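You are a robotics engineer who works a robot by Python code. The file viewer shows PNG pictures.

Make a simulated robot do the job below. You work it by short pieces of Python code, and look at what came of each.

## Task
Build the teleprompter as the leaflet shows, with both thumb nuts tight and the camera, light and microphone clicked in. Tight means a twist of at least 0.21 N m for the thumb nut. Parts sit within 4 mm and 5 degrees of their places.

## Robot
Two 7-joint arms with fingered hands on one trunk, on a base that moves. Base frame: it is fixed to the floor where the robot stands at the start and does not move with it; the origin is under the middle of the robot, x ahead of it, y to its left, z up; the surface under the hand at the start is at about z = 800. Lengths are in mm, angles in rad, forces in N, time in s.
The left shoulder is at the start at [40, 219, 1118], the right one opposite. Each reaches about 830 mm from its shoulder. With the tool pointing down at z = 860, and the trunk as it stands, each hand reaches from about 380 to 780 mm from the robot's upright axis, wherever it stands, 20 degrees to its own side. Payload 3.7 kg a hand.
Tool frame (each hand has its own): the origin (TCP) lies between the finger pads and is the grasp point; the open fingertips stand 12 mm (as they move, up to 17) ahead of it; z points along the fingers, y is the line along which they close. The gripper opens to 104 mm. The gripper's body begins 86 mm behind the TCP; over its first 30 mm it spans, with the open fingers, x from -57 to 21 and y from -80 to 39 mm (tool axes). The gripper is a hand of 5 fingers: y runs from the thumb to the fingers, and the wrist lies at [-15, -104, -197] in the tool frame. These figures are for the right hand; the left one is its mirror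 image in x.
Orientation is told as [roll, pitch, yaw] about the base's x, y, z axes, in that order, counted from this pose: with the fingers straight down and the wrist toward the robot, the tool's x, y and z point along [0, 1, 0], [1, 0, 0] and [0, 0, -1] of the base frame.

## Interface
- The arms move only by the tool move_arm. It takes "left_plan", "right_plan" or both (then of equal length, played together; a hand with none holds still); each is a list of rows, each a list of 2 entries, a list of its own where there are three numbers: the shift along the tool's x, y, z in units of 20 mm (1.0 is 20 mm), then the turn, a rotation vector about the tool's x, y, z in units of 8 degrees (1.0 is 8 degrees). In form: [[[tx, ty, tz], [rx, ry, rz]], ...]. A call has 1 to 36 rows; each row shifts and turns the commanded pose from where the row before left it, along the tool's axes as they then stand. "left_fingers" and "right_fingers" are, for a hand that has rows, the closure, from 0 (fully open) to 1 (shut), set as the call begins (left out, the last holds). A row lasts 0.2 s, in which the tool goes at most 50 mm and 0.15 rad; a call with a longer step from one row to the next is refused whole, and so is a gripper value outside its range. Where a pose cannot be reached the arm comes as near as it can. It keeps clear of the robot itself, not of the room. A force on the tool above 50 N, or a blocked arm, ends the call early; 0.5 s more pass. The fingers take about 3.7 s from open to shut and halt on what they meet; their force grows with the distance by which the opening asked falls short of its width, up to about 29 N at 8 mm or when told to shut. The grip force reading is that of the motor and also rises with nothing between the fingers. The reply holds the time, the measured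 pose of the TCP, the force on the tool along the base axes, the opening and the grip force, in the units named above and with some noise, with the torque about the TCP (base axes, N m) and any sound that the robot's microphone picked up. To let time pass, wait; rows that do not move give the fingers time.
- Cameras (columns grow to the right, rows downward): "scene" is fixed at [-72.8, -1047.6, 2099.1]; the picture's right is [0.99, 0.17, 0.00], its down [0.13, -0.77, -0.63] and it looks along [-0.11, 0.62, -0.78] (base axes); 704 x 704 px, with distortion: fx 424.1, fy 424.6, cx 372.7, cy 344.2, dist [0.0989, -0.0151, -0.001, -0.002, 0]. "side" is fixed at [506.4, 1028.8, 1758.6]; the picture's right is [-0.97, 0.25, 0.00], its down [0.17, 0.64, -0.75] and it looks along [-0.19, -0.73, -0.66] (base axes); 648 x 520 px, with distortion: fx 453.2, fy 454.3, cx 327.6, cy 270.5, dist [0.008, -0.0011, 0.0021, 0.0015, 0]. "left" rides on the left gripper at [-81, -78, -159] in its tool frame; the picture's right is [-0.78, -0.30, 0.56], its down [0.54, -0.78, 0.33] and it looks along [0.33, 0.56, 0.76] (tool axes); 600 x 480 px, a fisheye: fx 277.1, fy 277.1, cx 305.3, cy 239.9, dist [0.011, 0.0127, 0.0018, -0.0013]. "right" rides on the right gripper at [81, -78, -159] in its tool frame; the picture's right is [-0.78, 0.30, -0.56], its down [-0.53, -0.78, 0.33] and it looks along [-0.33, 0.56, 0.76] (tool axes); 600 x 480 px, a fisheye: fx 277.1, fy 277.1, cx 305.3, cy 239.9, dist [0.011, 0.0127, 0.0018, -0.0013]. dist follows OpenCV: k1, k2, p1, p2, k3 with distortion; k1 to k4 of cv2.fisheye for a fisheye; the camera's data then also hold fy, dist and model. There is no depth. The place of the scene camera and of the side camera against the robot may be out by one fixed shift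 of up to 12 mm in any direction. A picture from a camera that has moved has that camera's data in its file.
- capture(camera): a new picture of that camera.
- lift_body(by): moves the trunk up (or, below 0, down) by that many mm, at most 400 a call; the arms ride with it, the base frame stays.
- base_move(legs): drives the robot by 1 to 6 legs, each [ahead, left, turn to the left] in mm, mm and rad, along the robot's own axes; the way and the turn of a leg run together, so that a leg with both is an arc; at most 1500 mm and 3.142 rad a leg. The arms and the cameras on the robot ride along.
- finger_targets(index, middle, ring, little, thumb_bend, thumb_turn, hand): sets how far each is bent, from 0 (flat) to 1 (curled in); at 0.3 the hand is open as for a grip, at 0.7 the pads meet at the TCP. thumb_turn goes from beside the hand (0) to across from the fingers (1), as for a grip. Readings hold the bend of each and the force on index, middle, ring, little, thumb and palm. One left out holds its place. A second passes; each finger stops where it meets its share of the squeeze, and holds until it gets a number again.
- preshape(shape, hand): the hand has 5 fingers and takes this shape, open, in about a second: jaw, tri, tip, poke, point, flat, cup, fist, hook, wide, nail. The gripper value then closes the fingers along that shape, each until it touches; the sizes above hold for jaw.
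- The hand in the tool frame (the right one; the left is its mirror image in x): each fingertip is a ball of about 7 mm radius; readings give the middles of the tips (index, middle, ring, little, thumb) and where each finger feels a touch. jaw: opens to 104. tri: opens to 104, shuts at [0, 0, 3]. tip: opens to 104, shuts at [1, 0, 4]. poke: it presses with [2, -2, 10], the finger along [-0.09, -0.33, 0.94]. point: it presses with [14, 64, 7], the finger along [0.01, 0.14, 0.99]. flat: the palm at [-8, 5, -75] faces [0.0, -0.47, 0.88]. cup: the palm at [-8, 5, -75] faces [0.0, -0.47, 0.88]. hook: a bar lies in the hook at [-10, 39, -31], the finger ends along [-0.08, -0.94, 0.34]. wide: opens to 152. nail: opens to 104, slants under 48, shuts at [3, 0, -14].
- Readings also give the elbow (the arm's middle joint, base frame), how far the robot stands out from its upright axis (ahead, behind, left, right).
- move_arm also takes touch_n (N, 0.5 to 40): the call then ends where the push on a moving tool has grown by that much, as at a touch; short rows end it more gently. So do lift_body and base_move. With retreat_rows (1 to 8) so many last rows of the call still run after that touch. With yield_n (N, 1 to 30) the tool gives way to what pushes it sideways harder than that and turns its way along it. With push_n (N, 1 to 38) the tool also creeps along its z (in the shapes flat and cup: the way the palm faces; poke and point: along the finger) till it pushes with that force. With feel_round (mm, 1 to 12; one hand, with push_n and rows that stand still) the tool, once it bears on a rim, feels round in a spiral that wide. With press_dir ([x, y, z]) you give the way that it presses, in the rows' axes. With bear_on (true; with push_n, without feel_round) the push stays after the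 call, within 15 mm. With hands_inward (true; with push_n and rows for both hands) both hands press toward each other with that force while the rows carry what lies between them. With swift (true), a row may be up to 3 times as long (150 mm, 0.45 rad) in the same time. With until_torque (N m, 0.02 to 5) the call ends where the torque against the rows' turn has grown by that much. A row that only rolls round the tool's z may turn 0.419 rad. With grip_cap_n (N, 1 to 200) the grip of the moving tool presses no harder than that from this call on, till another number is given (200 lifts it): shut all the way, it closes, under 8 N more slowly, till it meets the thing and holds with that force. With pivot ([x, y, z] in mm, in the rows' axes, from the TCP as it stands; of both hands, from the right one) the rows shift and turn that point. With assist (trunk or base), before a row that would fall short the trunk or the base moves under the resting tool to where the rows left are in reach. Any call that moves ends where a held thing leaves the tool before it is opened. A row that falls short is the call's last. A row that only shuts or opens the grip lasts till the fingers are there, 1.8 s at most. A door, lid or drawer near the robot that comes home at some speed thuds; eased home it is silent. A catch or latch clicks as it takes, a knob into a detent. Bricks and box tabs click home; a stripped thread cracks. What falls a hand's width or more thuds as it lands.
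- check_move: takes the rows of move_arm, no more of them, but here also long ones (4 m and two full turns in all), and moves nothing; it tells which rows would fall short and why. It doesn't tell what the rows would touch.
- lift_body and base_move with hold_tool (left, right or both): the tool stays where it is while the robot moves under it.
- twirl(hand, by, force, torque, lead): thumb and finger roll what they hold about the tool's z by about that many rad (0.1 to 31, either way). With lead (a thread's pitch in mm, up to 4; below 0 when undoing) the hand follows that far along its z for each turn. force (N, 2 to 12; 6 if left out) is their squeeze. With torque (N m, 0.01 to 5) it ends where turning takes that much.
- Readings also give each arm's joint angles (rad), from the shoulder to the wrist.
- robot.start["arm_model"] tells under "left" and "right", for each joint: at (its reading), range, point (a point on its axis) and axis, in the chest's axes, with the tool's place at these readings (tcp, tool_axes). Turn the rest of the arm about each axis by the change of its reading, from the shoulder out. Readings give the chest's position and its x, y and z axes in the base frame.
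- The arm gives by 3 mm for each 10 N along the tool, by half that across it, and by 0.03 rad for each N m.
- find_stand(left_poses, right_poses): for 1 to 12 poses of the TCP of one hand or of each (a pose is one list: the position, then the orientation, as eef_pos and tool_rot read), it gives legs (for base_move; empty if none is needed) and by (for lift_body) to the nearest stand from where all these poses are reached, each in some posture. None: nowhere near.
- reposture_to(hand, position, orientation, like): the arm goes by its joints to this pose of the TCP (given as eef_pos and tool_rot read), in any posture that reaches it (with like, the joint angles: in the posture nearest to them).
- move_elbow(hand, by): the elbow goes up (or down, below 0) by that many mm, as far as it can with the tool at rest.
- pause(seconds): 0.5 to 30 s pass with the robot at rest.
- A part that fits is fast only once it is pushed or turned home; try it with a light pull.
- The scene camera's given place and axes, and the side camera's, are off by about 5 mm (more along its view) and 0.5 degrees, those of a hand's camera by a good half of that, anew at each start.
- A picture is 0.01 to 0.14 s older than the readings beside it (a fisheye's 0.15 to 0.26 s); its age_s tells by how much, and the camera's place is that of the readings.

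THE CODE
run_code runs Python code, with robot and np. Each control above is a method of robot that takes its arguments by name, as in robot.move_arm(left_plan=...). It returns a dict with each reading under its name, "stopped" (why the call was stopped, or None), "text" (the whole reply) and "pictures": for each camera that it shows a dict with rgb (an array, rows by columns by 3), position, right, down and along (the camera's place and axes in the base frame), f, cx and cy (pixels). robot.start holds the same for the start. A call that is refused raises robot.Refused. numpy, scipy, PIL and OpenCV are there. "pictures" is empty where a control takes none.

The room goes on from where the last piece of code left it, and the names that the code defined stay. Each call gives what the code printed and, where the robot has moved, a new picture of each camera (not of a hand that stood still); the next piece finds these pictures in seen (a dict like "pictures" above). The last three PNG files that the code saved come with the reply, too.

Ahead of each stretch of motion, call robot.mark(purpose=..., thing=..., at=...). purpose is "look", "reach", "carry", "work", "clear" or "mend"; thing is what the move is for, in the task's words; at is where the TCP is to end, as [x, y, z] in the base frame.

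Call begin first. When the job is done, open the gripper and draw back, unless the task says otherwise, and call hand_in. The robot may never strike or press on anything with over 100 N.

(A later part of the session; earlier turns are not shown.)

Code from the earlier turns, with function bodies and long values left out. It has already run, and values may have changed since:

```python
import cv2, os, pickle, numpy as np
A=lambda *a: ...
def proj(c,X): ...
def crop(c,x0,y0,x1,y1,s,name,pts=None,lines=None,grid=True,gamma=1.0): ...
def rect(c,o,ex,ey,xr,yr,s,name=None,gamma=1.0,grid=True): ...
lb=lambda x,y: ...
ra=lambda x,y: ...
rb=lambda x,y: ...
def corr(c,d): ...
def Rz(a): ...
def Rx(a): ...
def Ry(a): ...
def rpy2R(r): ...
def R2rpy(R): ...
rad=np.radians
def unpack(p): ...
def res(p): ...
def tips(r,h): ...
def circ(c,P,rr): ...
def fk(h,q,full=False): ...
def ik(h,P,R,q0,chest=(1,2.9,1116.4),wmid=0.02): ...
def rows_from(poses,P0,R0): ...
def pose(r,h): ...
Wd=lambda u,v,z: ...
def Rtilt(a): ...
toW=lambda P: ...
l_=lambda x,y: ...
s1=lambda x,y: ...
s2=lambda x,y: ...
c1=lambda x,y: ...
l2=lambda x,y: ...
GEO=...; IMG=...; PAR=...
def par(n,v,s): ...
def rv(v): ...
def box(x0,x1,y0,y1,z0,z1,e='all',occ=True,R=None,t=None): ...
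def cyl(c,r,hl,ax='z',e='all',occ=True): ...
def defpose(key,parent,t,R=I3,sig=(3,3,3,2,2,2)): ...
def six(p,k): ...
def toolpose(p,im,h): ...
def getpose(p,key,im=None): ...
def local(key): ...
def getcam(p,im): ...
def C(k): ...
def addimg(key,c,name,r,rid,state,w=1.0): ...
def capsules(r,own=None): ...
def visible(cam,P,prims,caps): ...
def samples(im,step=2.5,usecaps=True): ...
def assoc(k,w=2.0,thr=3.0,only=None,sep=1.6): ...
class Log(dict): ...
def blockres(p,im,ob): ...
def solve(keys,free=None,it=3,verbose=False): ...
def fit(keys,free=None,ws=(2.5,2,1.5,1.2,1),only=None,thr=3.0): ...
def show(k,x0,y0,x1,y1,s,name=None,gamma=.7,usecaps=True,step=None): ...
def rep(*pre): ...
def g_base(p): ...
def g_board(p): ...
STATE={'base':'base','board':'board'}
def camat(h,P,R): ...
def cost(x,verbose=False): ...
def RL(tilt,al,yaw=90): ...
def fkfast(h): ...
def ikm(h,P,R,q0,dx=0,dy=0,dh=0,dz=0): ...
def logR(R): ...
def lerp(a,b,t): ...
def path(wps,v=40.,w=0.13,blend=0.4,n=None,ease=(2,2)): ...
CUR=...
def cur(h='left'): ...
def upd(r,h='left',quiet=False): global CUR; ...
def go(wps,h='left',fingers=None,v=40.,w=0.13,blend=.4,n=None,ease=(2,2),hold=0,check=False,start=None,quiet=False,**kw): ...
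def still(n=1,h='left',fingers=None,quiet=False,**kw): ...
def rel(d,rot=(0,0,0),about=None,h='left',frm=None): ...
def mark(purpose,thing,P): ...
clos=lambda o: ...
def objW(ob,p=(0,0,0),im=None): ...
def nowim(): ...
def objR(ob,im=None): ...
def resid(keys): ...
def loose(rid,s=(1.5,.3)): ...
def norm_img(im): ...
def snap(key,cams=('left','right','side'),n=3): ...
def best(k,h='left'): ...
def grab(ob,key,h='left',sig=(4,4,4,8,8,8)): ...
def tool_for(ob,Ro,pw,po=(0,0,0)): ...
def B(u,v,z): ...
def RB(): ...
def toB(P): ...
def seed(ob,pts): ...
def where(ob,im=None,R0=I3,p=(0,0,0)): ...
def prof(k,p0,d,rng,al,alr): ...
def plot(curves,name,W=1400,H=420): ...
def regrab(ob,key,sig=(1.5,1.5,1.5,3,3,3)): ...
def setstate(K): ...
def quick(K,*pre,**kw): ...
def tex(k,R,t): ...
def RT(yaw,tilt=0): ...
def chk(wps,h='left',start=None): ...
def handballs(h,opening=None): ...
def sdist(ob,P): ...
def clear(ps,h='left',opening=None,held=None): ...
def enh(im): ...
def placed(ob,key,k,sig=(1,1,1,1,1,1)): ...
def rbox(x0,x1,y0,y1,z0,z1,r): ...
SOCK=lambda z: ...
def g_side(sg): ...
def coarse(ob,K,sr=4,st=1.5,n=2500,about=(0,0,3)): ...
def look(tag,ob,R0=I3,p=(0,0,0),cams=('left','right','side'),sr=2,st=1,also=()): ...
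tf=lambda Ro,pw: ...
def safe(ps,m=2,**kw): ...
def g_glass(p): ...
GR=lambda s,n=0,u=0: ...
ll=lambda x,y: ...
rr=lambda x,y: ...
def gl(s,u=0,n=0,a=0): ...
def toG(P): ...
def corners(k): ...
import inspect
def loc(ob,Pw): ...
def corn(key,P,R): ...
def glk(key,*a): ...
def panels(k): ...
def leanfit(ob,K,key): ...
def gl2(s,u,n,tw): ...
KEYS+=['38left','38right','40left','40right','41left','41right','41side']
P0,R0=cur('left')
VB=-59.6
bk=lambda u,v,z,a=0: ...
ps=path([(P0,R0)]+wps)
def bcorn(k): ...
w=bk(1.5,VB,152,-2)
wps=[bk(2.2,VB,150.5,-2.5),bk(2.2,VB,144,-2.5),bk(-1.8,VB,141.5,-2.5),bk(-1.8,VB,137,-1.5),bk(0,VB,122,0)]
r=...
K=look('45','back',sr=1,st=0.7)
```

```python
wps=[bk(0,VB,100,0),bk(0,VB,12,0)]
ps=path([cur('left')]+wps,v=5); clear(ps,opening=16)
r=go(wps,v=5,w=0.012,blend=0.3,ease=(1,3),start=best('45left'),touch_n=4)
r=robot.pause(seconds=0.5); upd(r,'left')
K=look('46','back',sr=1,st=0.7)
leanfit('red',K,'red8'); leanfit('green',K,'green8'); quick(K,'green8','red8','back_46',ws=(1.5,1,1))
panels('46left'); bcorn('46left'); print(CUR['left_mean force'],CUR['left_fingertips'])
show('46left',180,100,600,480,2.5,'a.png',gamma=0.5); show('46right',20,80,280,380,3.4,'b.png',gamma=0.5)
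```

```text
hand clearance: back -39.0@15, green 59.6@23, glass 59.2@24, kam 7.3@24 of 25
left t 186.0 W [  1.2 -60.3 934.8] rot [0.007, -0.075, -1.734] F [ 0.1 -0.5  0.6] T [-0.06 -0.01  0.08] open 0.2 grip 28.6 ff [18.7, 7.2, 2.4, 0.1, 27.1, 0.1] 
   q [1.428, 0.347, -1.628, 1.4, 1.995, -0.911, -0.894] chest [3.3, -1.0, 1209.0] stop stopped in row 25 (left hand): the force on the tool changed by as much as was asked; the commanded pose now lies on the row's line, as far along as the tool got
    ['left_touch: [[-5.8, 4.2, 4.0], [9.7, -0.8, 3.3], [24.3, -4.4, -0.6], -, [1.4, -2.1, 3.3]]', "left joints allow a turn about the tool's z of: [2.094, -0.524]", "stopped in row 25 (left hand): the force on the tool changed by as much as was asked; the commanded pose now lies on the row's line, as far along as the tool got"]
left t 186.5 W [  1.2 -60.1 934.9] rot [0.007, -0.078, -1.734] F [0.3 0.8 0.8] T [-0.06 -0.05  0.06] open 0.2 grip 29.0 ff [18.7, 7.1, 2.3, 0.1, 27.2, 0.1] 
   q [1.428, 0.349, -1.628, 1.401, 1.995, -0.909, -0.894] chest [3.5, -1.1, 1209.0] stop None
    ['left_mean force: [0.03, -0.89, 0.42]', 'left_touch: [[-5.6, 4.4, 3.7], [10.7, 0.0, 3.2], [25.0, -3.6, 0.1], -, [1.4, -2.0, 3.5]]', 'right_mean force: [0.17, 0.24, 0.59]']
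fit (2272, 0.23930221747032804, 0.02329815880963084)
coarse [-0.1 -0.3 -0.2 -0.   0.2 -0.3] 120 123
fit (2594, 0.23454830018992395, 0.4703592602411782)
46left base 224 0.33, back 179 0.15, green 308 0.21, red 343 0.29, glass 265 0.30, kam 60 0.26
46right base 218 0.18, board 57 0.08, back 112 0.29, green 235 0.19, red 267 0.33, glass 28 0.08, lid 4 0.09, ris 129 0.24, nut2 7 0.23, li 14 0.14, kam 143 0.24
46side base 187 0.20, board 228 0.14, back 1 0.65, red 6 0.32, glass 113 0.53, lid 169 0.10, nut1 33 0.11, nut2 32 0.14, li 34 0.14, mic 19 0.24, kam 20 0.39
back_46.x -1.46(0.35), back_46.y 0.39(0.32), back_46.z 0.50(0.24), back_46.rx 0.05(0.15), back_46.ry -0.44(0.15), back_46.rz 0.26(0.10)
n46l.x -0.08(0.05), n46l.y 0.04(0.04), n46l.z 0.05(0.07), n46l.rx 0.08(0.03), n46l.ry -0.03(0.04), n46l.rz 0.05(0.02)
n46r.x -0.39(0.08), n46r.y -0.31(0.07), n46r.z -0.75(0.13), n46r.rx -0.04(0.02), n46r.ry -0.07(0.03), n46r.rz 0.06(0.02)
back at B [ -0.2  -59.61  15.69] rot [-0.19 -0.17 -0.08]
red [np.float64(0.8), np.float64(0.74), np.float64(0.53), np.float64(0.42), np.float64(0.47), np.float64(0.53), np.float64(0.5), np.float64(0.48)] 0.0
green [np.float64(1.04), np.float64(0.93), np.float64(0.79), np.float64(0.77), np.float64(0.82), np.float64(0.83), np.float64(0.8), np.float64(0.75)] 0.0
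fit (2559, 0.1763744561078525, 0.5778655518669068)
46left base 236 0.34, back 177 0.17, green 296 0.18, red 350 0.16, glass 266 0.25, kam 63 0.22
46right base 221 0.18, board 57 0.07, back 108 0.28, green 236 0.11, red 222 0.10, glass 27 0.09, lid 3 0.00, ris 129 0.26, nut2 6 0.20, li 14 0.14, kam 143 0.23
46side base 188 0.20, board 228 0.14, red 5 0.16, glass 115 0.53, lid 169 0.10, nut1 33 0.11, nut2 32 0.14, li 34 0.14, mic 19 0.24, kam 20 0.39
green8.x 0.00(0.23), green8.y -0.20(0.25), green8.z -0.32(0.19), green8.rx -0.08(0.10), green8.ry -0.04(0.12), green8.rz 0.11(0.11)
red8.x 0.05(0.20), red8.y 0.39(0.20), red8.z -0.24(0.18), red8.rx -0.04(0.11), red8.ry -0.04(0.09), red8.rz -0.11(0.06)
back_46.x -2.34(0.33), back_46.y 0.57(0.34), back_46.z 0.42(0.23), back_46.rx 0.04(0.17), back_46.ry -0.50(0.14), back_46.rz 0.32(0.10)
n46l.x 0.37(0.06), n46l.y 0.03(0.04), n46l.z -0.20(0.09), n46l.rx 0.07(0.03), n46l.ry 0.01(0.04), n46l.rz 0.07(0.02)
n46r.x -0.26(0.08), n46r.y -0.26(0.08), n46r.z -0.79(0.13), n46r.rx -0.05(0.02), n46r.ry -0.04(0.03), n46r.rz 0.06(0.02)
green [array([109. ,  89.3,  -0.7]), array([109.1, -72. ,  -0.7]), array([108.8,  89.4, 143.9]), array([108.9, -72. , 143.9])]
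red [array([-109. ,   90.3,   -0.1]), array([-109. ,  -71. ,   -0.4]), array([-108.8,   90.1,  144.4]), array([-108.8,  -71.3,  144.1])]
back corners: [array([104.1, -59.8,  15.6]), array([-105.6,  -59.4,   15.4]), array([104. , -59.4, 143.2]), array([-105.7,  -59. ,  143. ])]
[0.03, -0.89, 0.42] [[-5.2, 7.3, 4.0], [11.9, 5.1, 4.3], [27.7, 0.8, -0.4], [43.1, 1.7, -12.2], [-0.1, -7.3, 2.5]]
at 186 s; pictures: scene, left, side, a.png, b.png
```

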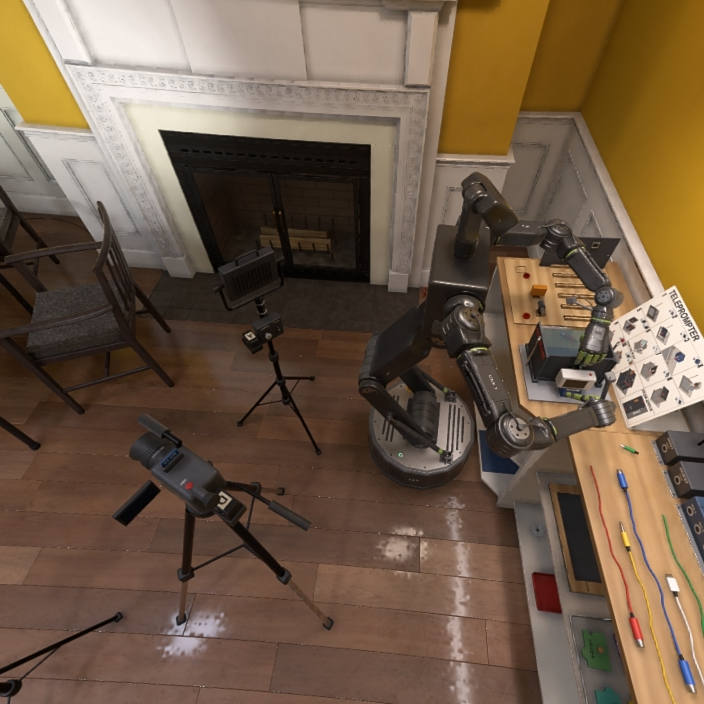

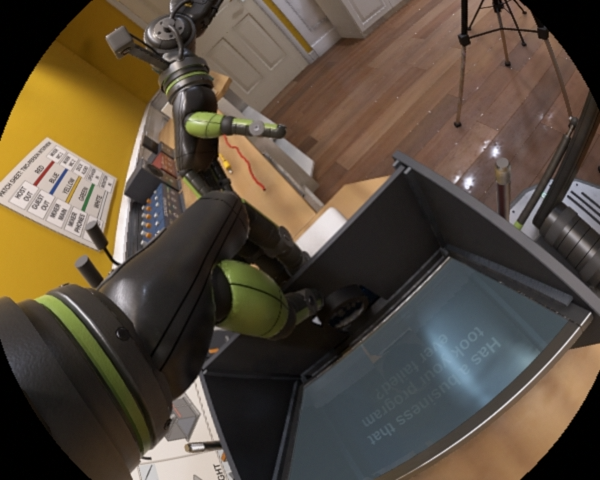

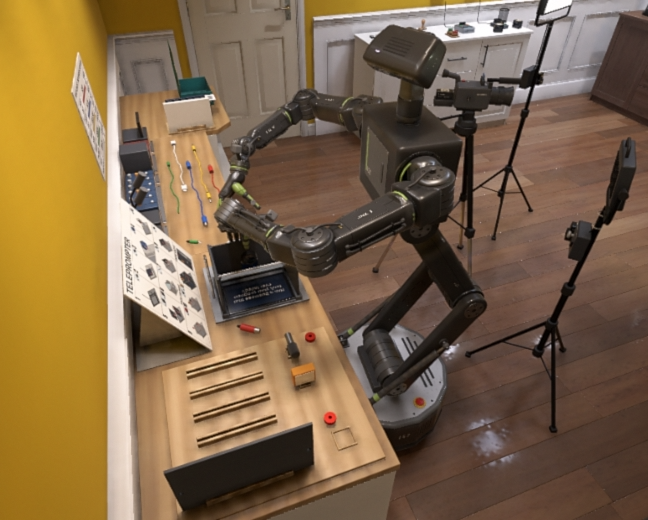

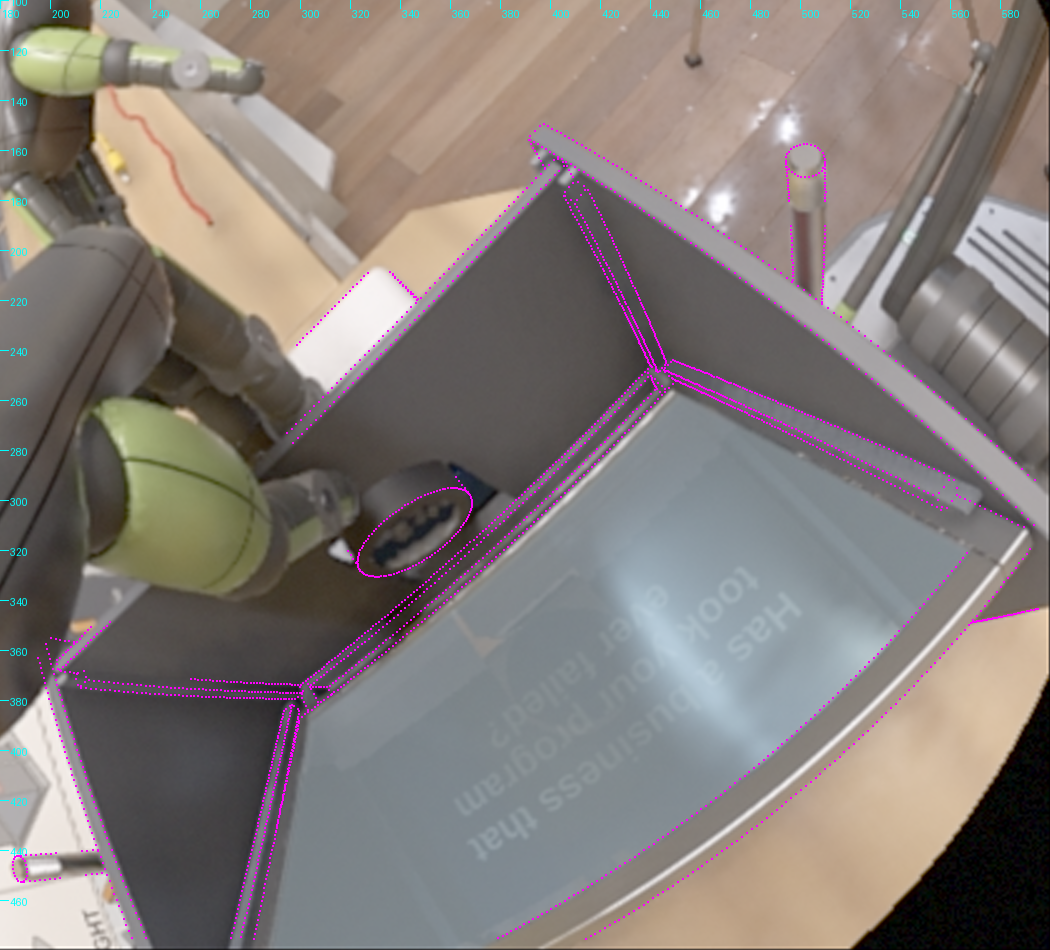

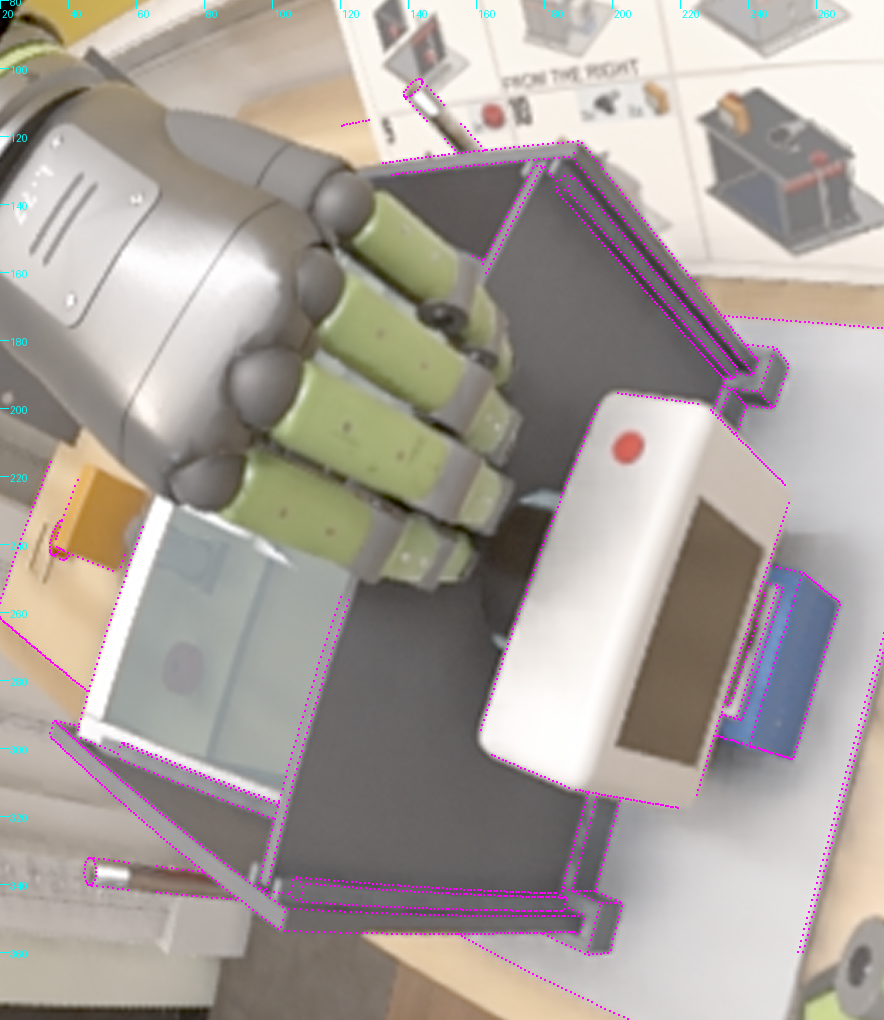

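```python
def fixon(ob,key,imk,parent='base',sig=(1,1,1,.5,.5,.5)):
    im=IMG[imk]; Ro,to=getpose(PAR,STATE[ob],im); Rp,tp=getpose(PAR,parent,im)
    defpose(key,parent,Rp.T@(to-tp),Rp.T@Ro,sig); STATE[ob]=key
fixon('back','back8','46left')
P0,R0=cur('left'); top=objW('lid',(0,0,PAR['lid_h'])); where('lid',None); print(toB(top))
w1=(P0+A(0,0,70),R0); w2=(B(60,220,225),RT(-15)); w3=(top+A(0,0,55),RT(72)); w4=(top+A(0,0,24),RT(79))
wps=[w1,w2,w3,w4]; ps=path([(P0,R0)]+wps); print(len(ps)); safe(ps[3:],opening=28,m=5)
assert chk(wps)
mark('clear','back panel',w1[0])
r=still(1,fingers=clos(16))
mark('reach','lid',w4[0])
r=go(wps,hold=2,fingers=clos(28))
K=snap('47'); quick(K,'back8',ws=(2.5,2,1.5,1,1)); bcorn('47right')
show('47left',0,0,600,480,2,'a.png',gamma=0.6); show('47right',0,80,300,400,3.3,'b.png',gamma=0.55)
```

```text
lid at B [147.17 574.91  -3.98] rot [0.22 0.   0.07]
[147.168 574.284 157.166]
29
hand clearance: back 45.5@0, glass 52.7@4, lid 18.6@25 of 26
every row is in reach
left t 187.7 W [  1.7 -59.7 934.6] rot [0.006, -0.075, -1.736] F [0.3 0.9 0.3] T [ 0.02 -0.04 -0.02] open 16.7 grip 0.1 ff [0.0, 0.0, 0.0, 0.0, 0.0, 0.1] 
   q [1.426, 0.349, -1.628, 1.4, 1.995, -0.911, -0.895] chest [3.5, -0.9, 1209.0] stop None
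    ['left_mean force: [0.52, -0.66, 0.45]', 'right_mean force: [0.14, -0.14, -0.35]', "left joints allow a turn about the tool's z of: [2.094, -0.524]"]
left t 194.7 W [145.8 572.7 993. ] rot [-0.003, 0.004, 1.476] F [0.3 0.7 0.4] T [-0.03 -0.01  0.01] open 28.2 grip 0.0 ff [0.0, 0.0, 0.0, 0.0, 0.0, 0.1] 
   q [1.731, 0.967, -1.951, 1.0, 1.131, -1.384, 1.593] chest [2.9, 0.3, 1209.1] stop None
    ['left_mean force: [-0.17, -0.07, -0.05]', 'right_mean force: [-0.17, -0.02, 0.09]', "left joints allow a turn about the tool's z of: [1.92, -0.524]"]
fit (1970, 0.12907800056291419, 0.34790026083626246)
47left board 111 0.06, lid 303 0.20, nut2 54 0.11
47right base 219 0.15, board 87 0.30, back 174 0.20, green 300 0.09, red 226 0.10, glass 69 0.10, lid 119 0.11, ris 130 0.21, nut2 6 0.13, li 28 0.17, kam 144 0.13
47side base 21 0.17, board 190 0.14, green 6 0.24, red 27 0.16, lid 141 0.11, nut1 33 0.12, nut2 32 0.14, li 33 0.14, mic 20 0.29
back8.x -0.48(0.58), back8.y 0.23(0.56), back8.z -0.02(0.54), back8.rx 0.24(0.27), back8.ry -0.04(0.32), back8.rz -0.11(0.36)
n47l.x -0.00(0.15), n47l.y 0.96(0.13), n47l.z -1.21(0.20), n47l.rx 0.05(0.04), n47l.ry 0.01(0.04), n47l.rz 0.02(0.03)
n47r.x -0.44(0.07), n47r.y -0.52(0.07), n47r.z -0.49(0.11), n47r.rx -0.05(0.02), n47r.ry -0.01(0.02), n47r.rz 0.02(0.01)
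back corners: [array([103.6, -59.8,  15.7]), array([-106.1,  -59. ,   15.3]), array([103.4, -59.9, 143.3]), array([-106.3,  -59.1,  142.9])]
at 195 s; pictures: scene, left, side, a.png, b.png
```

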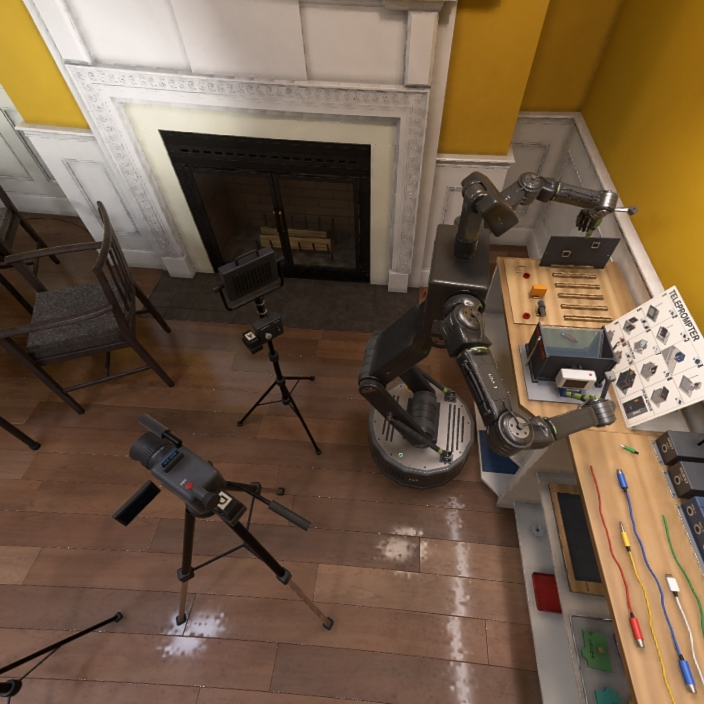

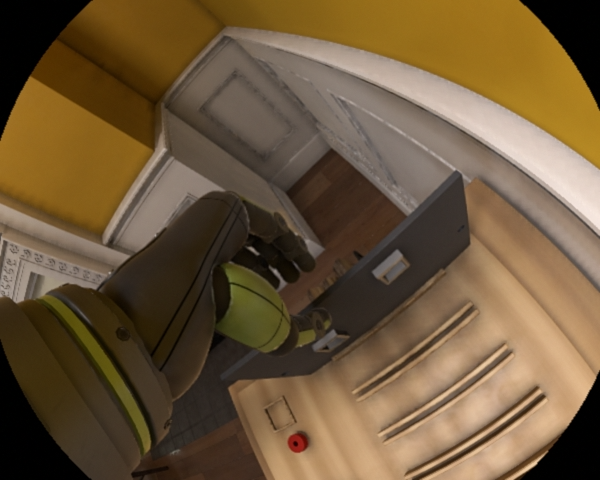

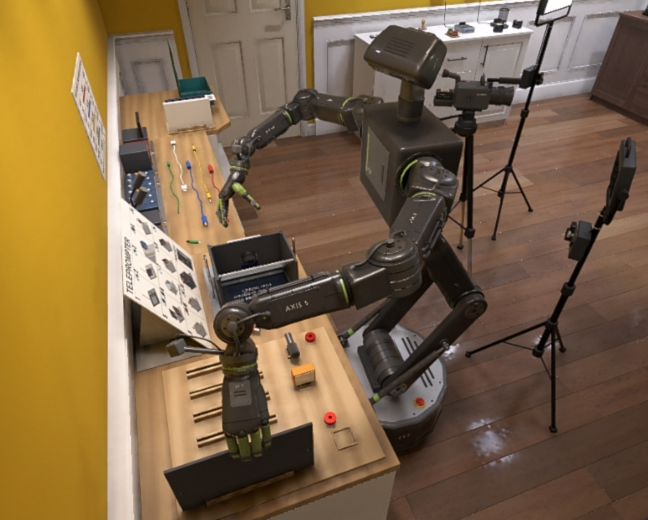

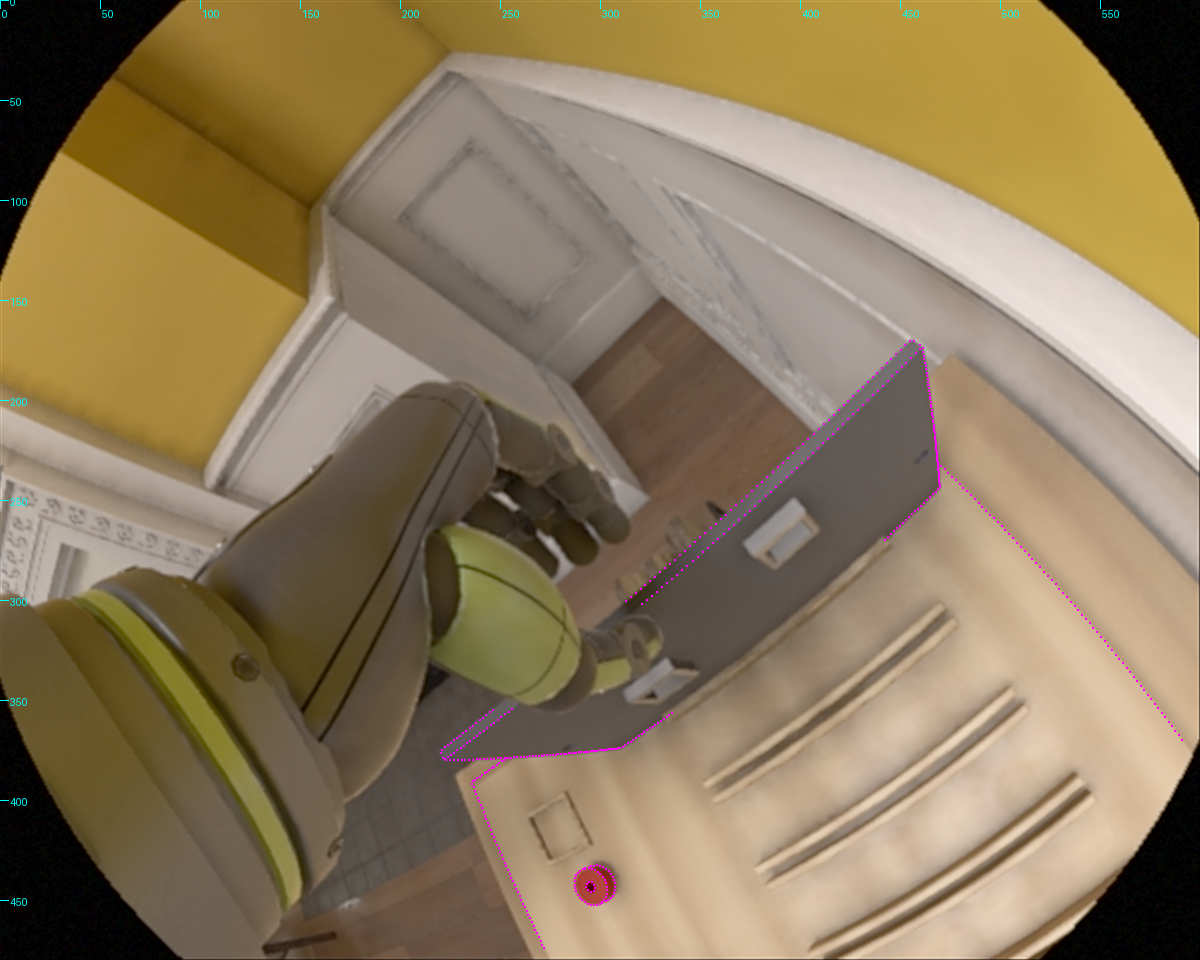

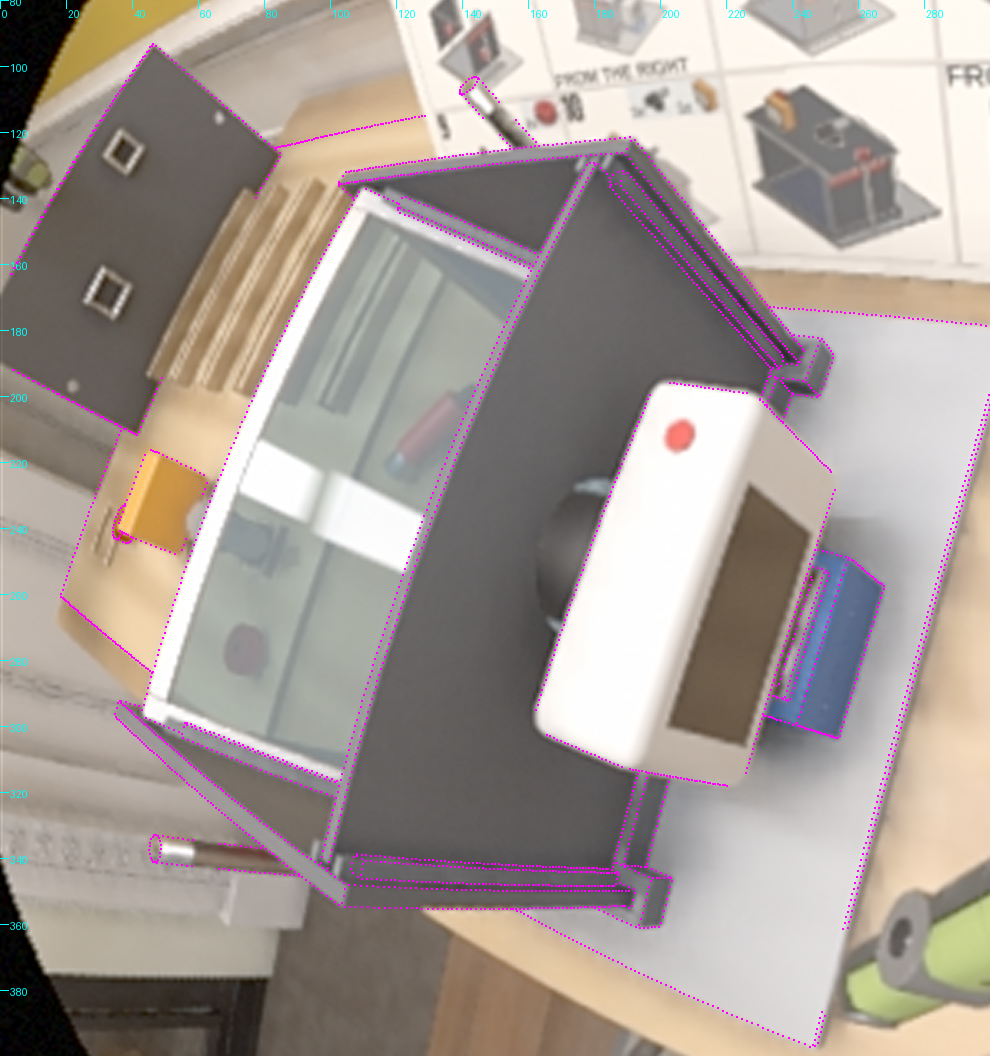

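```python
K=snap('48',n=8); quick(K,'zz',ws=(2,1.5,1,1))
Rl=objR('lid'); o=objW('lid',(0,-PAR['lid_t']/2,0))
a=rect(C('48left'),o,Rl[:,0],Rl[:,2],(-145,145),(40,165),4,'a.png',gamma=0.5)
b=rect(C('48right'),o,Rl[:,0],Rl[:,2],(-145,145),(40,165),4,'b.png',gamma=0.5)
crop(C('48left'),360,200,480,300,9,'c.png',gamma=0.5)
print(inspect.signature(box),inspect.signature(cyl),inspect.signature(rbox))
for o_ in('nut1','li','mic','lid'):
    print(o_)
    for g in GEO[o_](PAR): print('  ',g[0],g[1].round(1),g[2].round(1),g[3].round(2).tolist(),g[4],g[5])
```

```text
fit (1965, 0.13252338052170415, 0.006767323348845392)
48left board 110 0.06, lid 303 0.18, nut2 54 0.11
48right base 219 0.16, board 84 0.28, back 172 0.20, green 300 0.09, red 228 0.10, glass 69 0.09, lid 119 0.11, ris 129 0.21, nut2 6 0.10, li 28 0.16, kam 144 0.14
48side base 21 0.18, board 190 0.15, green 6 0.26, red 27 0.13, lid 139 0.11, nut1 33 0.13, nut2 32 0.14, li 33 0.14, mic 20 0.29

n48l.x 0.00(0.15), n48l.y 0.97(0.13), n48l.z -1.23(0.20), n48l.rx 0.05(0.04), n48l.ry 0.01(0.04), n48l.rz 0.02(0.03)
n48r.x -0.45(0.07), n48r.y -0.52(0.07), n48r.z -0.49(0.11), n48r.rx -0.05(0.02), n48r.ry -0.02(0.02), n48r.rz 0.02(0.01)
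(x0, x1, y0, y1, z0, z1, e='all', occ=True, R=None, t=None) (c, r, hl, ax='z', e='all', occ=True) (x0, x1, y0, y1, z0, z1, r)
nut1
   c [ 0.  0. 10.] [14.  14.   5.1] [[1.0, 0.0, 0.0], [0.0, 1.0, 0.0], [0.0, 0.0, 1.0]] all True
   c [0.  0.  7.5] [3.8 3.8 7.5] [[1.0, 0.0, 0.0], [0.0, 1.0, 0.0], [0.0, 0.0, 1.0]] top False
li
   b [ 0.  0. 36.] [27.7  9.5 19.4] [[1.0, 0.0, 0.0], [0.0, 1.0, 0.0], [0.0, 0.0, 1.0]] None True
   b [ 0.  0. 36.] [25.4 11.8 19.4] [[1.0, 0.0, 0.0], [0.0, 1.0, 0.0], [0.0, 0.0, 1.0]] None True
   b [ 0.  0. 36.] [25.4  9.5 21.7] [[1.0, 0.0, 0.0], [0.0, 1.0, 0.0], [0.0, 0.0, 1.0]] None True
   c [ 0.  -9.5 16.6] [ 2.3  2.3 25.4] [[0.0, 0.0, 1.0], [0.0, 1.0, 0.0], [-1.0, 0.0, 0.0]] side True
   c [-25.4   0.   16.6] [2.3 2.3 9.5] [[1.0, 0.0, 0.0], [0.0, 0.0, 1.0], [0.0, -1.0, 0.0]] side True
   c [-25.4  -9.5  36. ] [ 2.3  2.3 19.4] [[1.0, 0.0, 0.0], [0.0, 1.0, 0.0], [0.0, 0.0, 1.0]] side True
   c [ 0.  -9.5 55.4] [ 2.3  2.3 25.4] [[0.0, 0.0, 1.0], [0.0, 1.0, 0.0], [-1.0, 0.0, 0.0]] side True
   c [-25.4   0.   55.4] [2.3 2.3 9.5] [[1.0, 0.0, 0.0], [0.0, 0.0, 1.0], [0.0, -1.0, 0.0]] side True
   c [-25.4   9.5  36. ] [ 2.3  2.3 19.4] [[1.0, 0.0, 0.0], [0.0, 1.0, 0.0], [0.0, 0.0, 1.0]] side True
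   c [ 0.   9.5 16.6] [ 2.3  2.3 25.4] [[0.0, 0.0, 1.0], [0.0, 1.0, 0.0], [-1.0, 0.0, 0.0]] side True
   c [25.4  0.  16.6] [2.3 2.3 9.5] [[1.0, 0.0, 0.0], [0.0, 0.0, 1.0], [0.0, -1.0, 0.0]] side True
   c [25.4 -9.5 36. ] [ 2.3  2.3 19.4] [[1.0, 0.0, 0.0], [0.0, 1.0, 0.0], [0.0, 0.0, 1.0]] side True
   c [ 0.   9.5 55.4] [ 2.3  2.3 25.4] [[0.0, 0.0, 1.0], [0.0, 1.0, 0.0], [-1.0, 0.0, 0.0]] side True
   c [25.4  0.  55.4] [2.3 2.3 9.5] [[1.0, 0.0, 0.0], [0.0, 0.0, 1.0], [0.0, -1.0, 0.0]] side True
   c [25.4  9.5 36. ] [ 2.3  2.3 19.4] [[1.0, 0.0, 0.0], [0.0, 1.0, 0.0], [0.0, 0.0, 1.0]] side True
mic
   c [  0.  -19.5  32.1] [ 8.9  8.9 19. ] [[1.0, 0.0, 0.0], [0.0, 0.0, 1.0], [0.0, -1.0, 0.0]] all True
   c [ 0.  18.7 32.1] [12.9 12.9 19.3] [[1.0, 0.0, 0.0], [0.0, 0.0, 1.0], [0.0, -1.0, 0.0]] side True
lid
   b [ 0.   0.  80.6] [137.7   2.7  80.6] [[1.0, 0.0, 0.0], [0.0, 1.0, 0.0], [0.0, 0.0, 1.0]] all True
at 195 s; pictures: a.png, b.png, c.png
```

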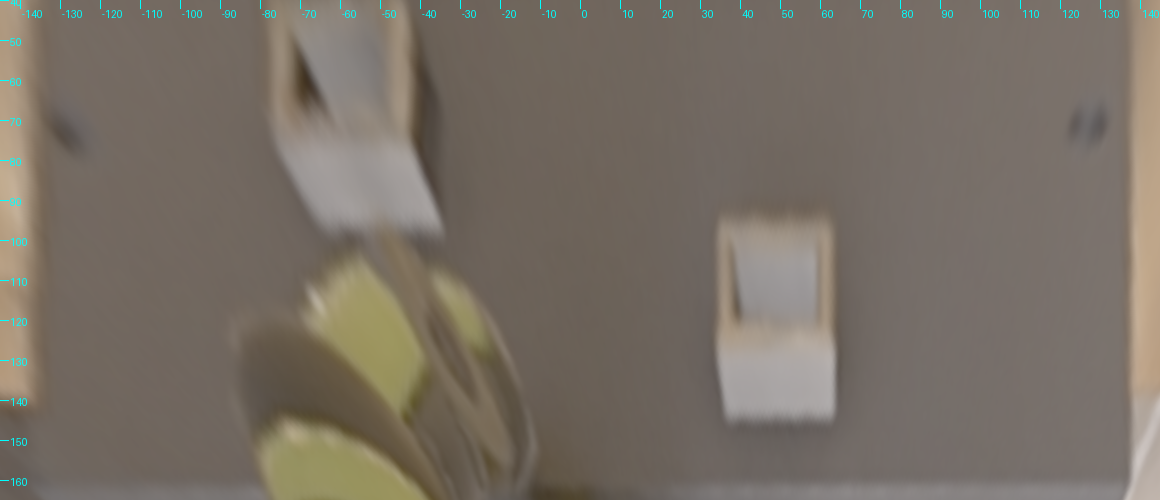

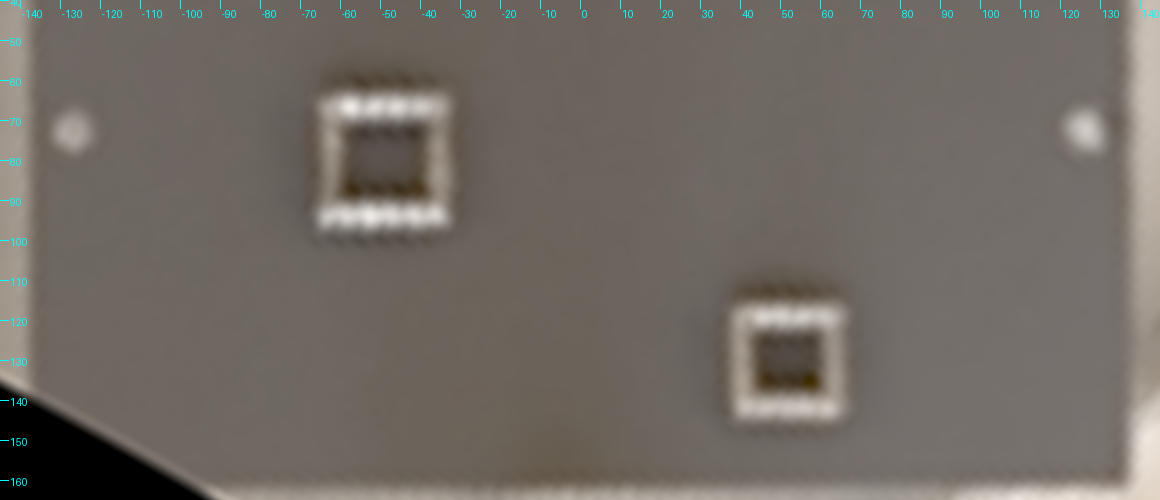

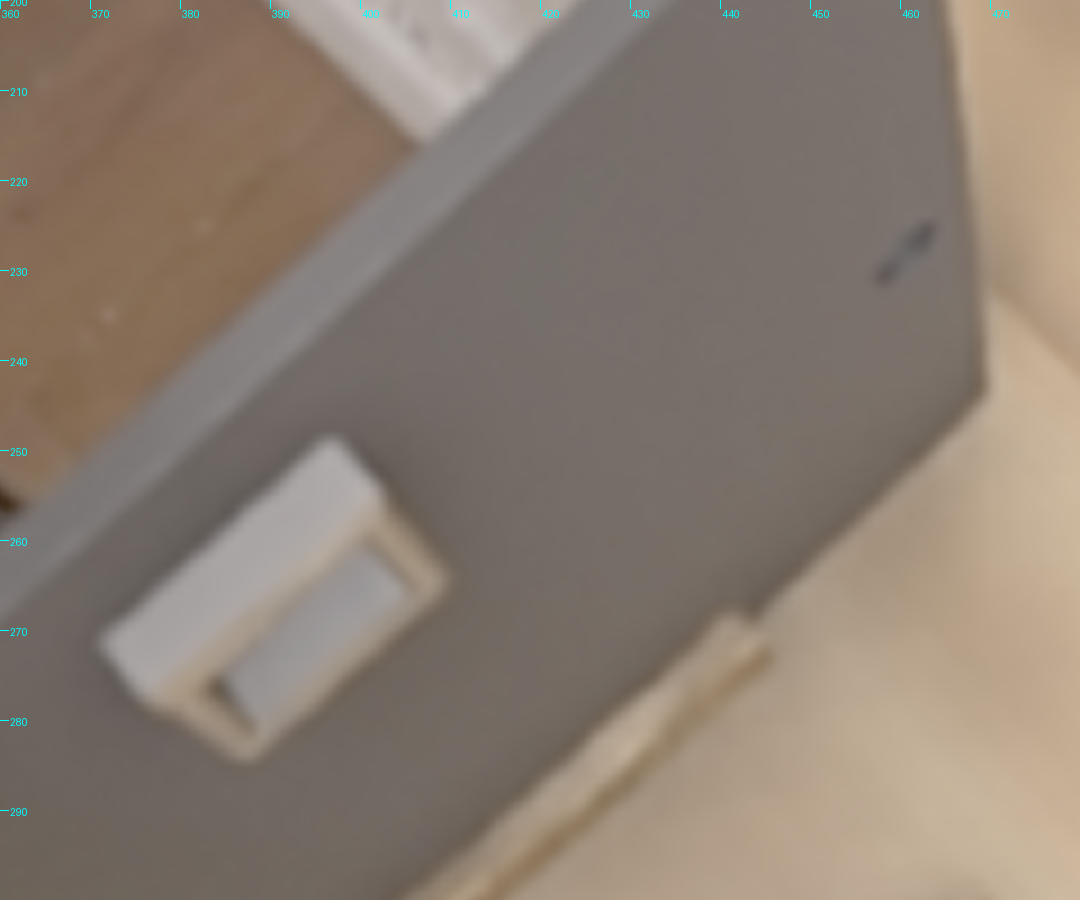

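```python
for n_,v_,s_ in(('lid_hx',127.06,.3),('lid_hz',72,1),('lid_hr',4.8,.5),('lid_lx',50,1),('lid_lz',130,1),('lid_lo',13.5,1),('lid_li',9.5,1),('lid_mx',-50,1),('lid_mz',82,1),('lid_mo',15.5,1),('lid_mi',11.5,1),('lid_sh',9,1)): par(n_,v_,s_)
def lidgeo(p):
    t=p['lid_t']/2; L=[box(-p['lid_w']/2,p['lid_w']/2,-t,t,0,p['lid_h'])]
    for s in(-1,1): L.append(cyl(A(s*p['lid_hx'],0,p['lid_hz']),p['lid_hr'],t,'y','all',False))
    for c in 'lm':
        o,i=p['lid_%so'%c],p['lid_%si'%c]; tt=A(p['lid_%sx'%c],-t,p['lid_%sz'%c])
        L.append(box(-o,o,-o,o,0,p['lid_sh'],R=Rx(np.pi/2),t=tt)); L.append(box(-i,i,-i,i,0,p['lid_sh'],e='all',occ=False,R=Rx(np.pi/2),t=tt))
    return L
GEO['lid']=lidgeo
print(lidgeo(PAR)[3])
KL=[k for k in IMG if k.endswith('left') and 'g' in IMG[k] and IMG[k]['state'].get('lid')=='lid0']
vis=[]
for k in KL:
    q=proj(C(k),A([objW('lid',(50,-10,130)),objW('lid',(-50,-10,82))]))
    if (np.hypot(q[:,0]-305,q[:,1]-240)<300).all() and (q[:,1]>5).all() and (q[:,1]<475).all(): vis.append(k)
print(vis)
KK=list(dict.fromkeys(vis+['48left','48right','48side','47right','42side','41side']))
fit(KK,free=lambda k:k.startswith(('lid_','lid0.','n48','n47')),ws=(2,1.5,1.2,1,1)); rep('lid_','lid0.'); resid(['48left','48right','48side'])
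show('48left',210,160,480,390,4,'a.png',gamma=0.5); show('48right',0,85,100,215,8,'b.png',gamma=0.55)
```

```text
('b', array([ 50.   ,  -7.221, 130.   ]), array([13.5, 13.5,  4.5]), array([[ 1.,  0.,  0.],
       [ 0.,  0., -1.],
       [ 0.,  1.,  0.]]), 'all', True)
['0left', '1left', '3left', '4left', '4aleft', '4bleft', '4cleft', '14left', '15left', '20left', '21left', '22left', '23left', '24left', '25left', '26left', '27left', '28left', '29left', '30left', '31left', '32left', '47left', '48left']
fit (6080, 0.13040846160088265, 0.061608740479470465)
lid_w 275.47(0.11), lid_h 161.24(0.09), lid_t 5.92(0.08), lid_hx 126.87(0.14), lid_hz 72.89(0.19), lid_hr 4.13(0.12), lid_lx 50.20(0.07), lid_lz 131.15(0.12), lid_lo 13.17(0.04), lid_li 9.10(0.06), lid_mx -50.17(0.15), lid_mz 80.91(0.29), lid_mo 15.33(0.10), lid_mi 11.99(0.48), lid_sh 9.71(0.12)
lid0.x -1.39(0.05), lid0.y -0.92(0.08), lid0.rx 0.18(0.04), lid0.rz -0.02(0.02)
48left board 110 0.08, lid 436 0.13, nut2 54 0.11
48right base 219 0.15, board 82 0.20, back 171 0.20, green 299 0.10, red 228 0.10, glass 69 0.06, lid 86 0.09, ris 129 0.24, nut2 6 0.12, li 28 0.17, kam 144 0.15
48side base 21 0.18, board 189 0.15, green 6 0.26, red 27 0.13, lid 154 0.09, nut1 33 0.13, nut2 32 0.14, li 33 0.14, mic 20 0.29
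at 195 s; pictures: a.png, b.png
```

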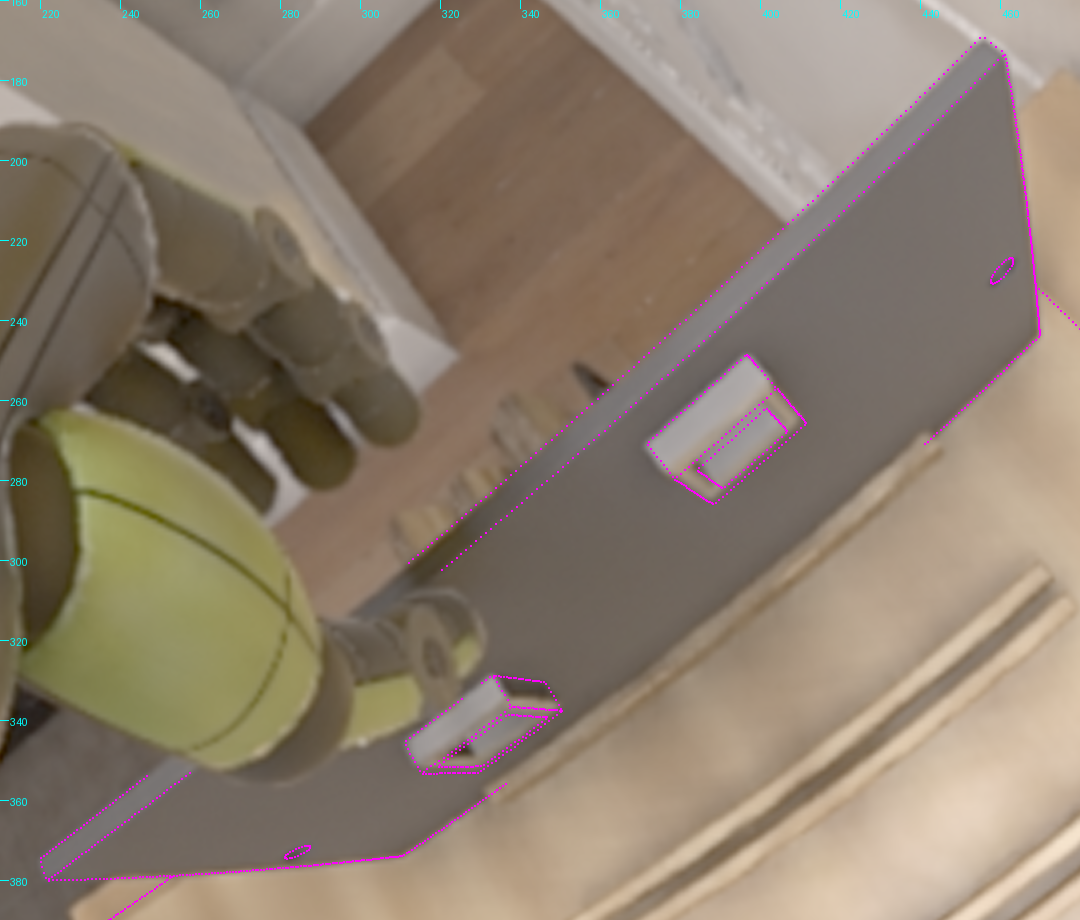

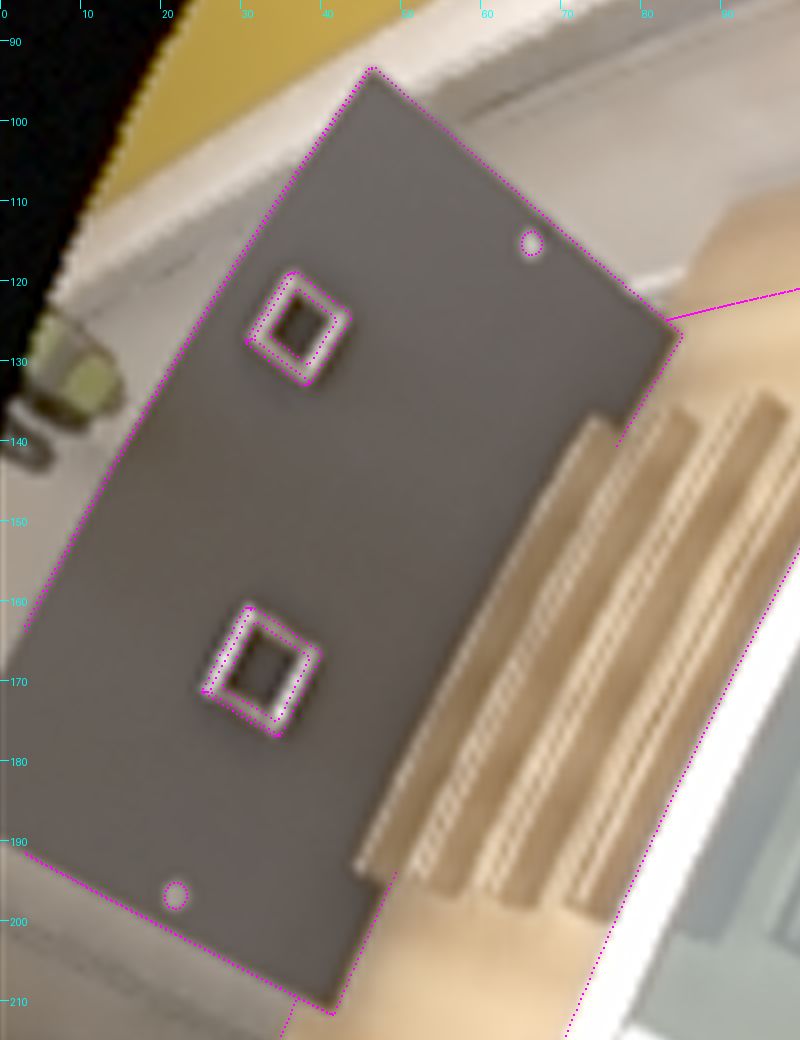

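```python
KEYS+=['48left','48right','48side']
Pg=objW('lid',(2.5,0,PAR['lid_h']-16))
print(toB(best('48left')[0]),toB(Pg))
mark('reach','lid',Pg)
r=go([(Pg,RT(79))],v=15,ease=(1,2),start=best('48left'))
r=still(1,fingers=1.0)
print(CUR['left_fingertips'])
K=snap('49'); quick(K,'zz',ws=(2.5,2,1.5,1,1))
Pb,Rb_=best('49left'); print('tcp in lid',objR('lid').T@(Pb-objW('lid')))
show('49left',150,100,550,480,2.5,'a.png',gamma=0.5)
```

```text
[144.248 574.945 180.33 ] [149.602 574.475 141.257]
left t 195.9 W [152.1 572.2 952.9] rot [0.0, -0.004, 1.476] F [ 0.2 -0.1 -0.4] T [ 0.    0.02 -0.01] open 28.2 grip 0.1 ff [0.0, 0.0, 0.1, 0.0, 0.1, 0.1] 
   q [1.658, 0.923, -1.997, 0.941, 1.155, -1.297, 1.632] chest [3.0, 0.3, 1209.0] stop None
    ["left joints allow a turn about the tool's z of: [1.92, -0.349]"]
left t 197.6 W [152.2 572.4 952.8] rot [0.0, -0.006, 1.475] F [-0.6  0.3  0.3] T [ 0.06 -0.02 -0.07] open 0.0 grip 28.8 ff [15.2, 6.9, 4.3, 0.0, 26.1, 0.0] 
   q [1.658, 0.925, -1.997, 0.942, 1.152, -1.297, 1.632] chest [3.1, 0.5, 1209.0] stop None
    ['left_mean force: [-0.14, 0.19, 0.01]', 'left_touch: [[-6.1, 4.1, 3.3], [11.6, 0.6, 2.7], [26.3, -3.3, -0.4], -, [-0.2, -4.3, 3.4]]', 'right_mean force: [0.13, 0.06, -0.15]', "left joints allow a turn about the tool's z of: [1.92, -0.349]"]
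[[-4.6, 8.1, 4.0], [12.4, 5.0, 3.7], [27.0, 1.6, -0.5], [43.8, 3.1, -12.0], [-0.9, -7.3, 3.4]]
fit (2094, 0.13045046903001245, 0.003861156941439282)
49left board 112 0.11, lid 451 0.13, nut2 62 0.12
49right base 220 0.17, board 88 0.18, back 170 0.20, green 297 0.09, red 231 0.13, glass 69 0.08, lid 87 0.10, ris 128 0.18, nut2 7 0.14, li 28 0.20, kam 144 0.17
49side base 57 0.15, board 181 0.14, red 50 0.15, glass 4 0.60, lid 157 0.19, nut1 33 0.14, nut2 32 0.14, li 33 0.13, mic 20 0.29, kam 24 0.17

n49l.x -0.77(0.07), n49l.y 1.35(0.08), n49l.z -0.75(0.13), n49l.rx -0.00(0.04), n49l.ry -0.02(0.03), n49l.rz 0.12(0.03)
n49r.x -0.36(0.07), n49r.y -0.55(0.07), n49r.z -0.66(0.11), n49r.rx -0.03(0.02), n49r.ry -0.02(0.02), n49r.rz 0.03(0.01)
tcp in lid [  2.644   0.127 144.949]
at 198 s; pictures: scene, left, side, a.png
```

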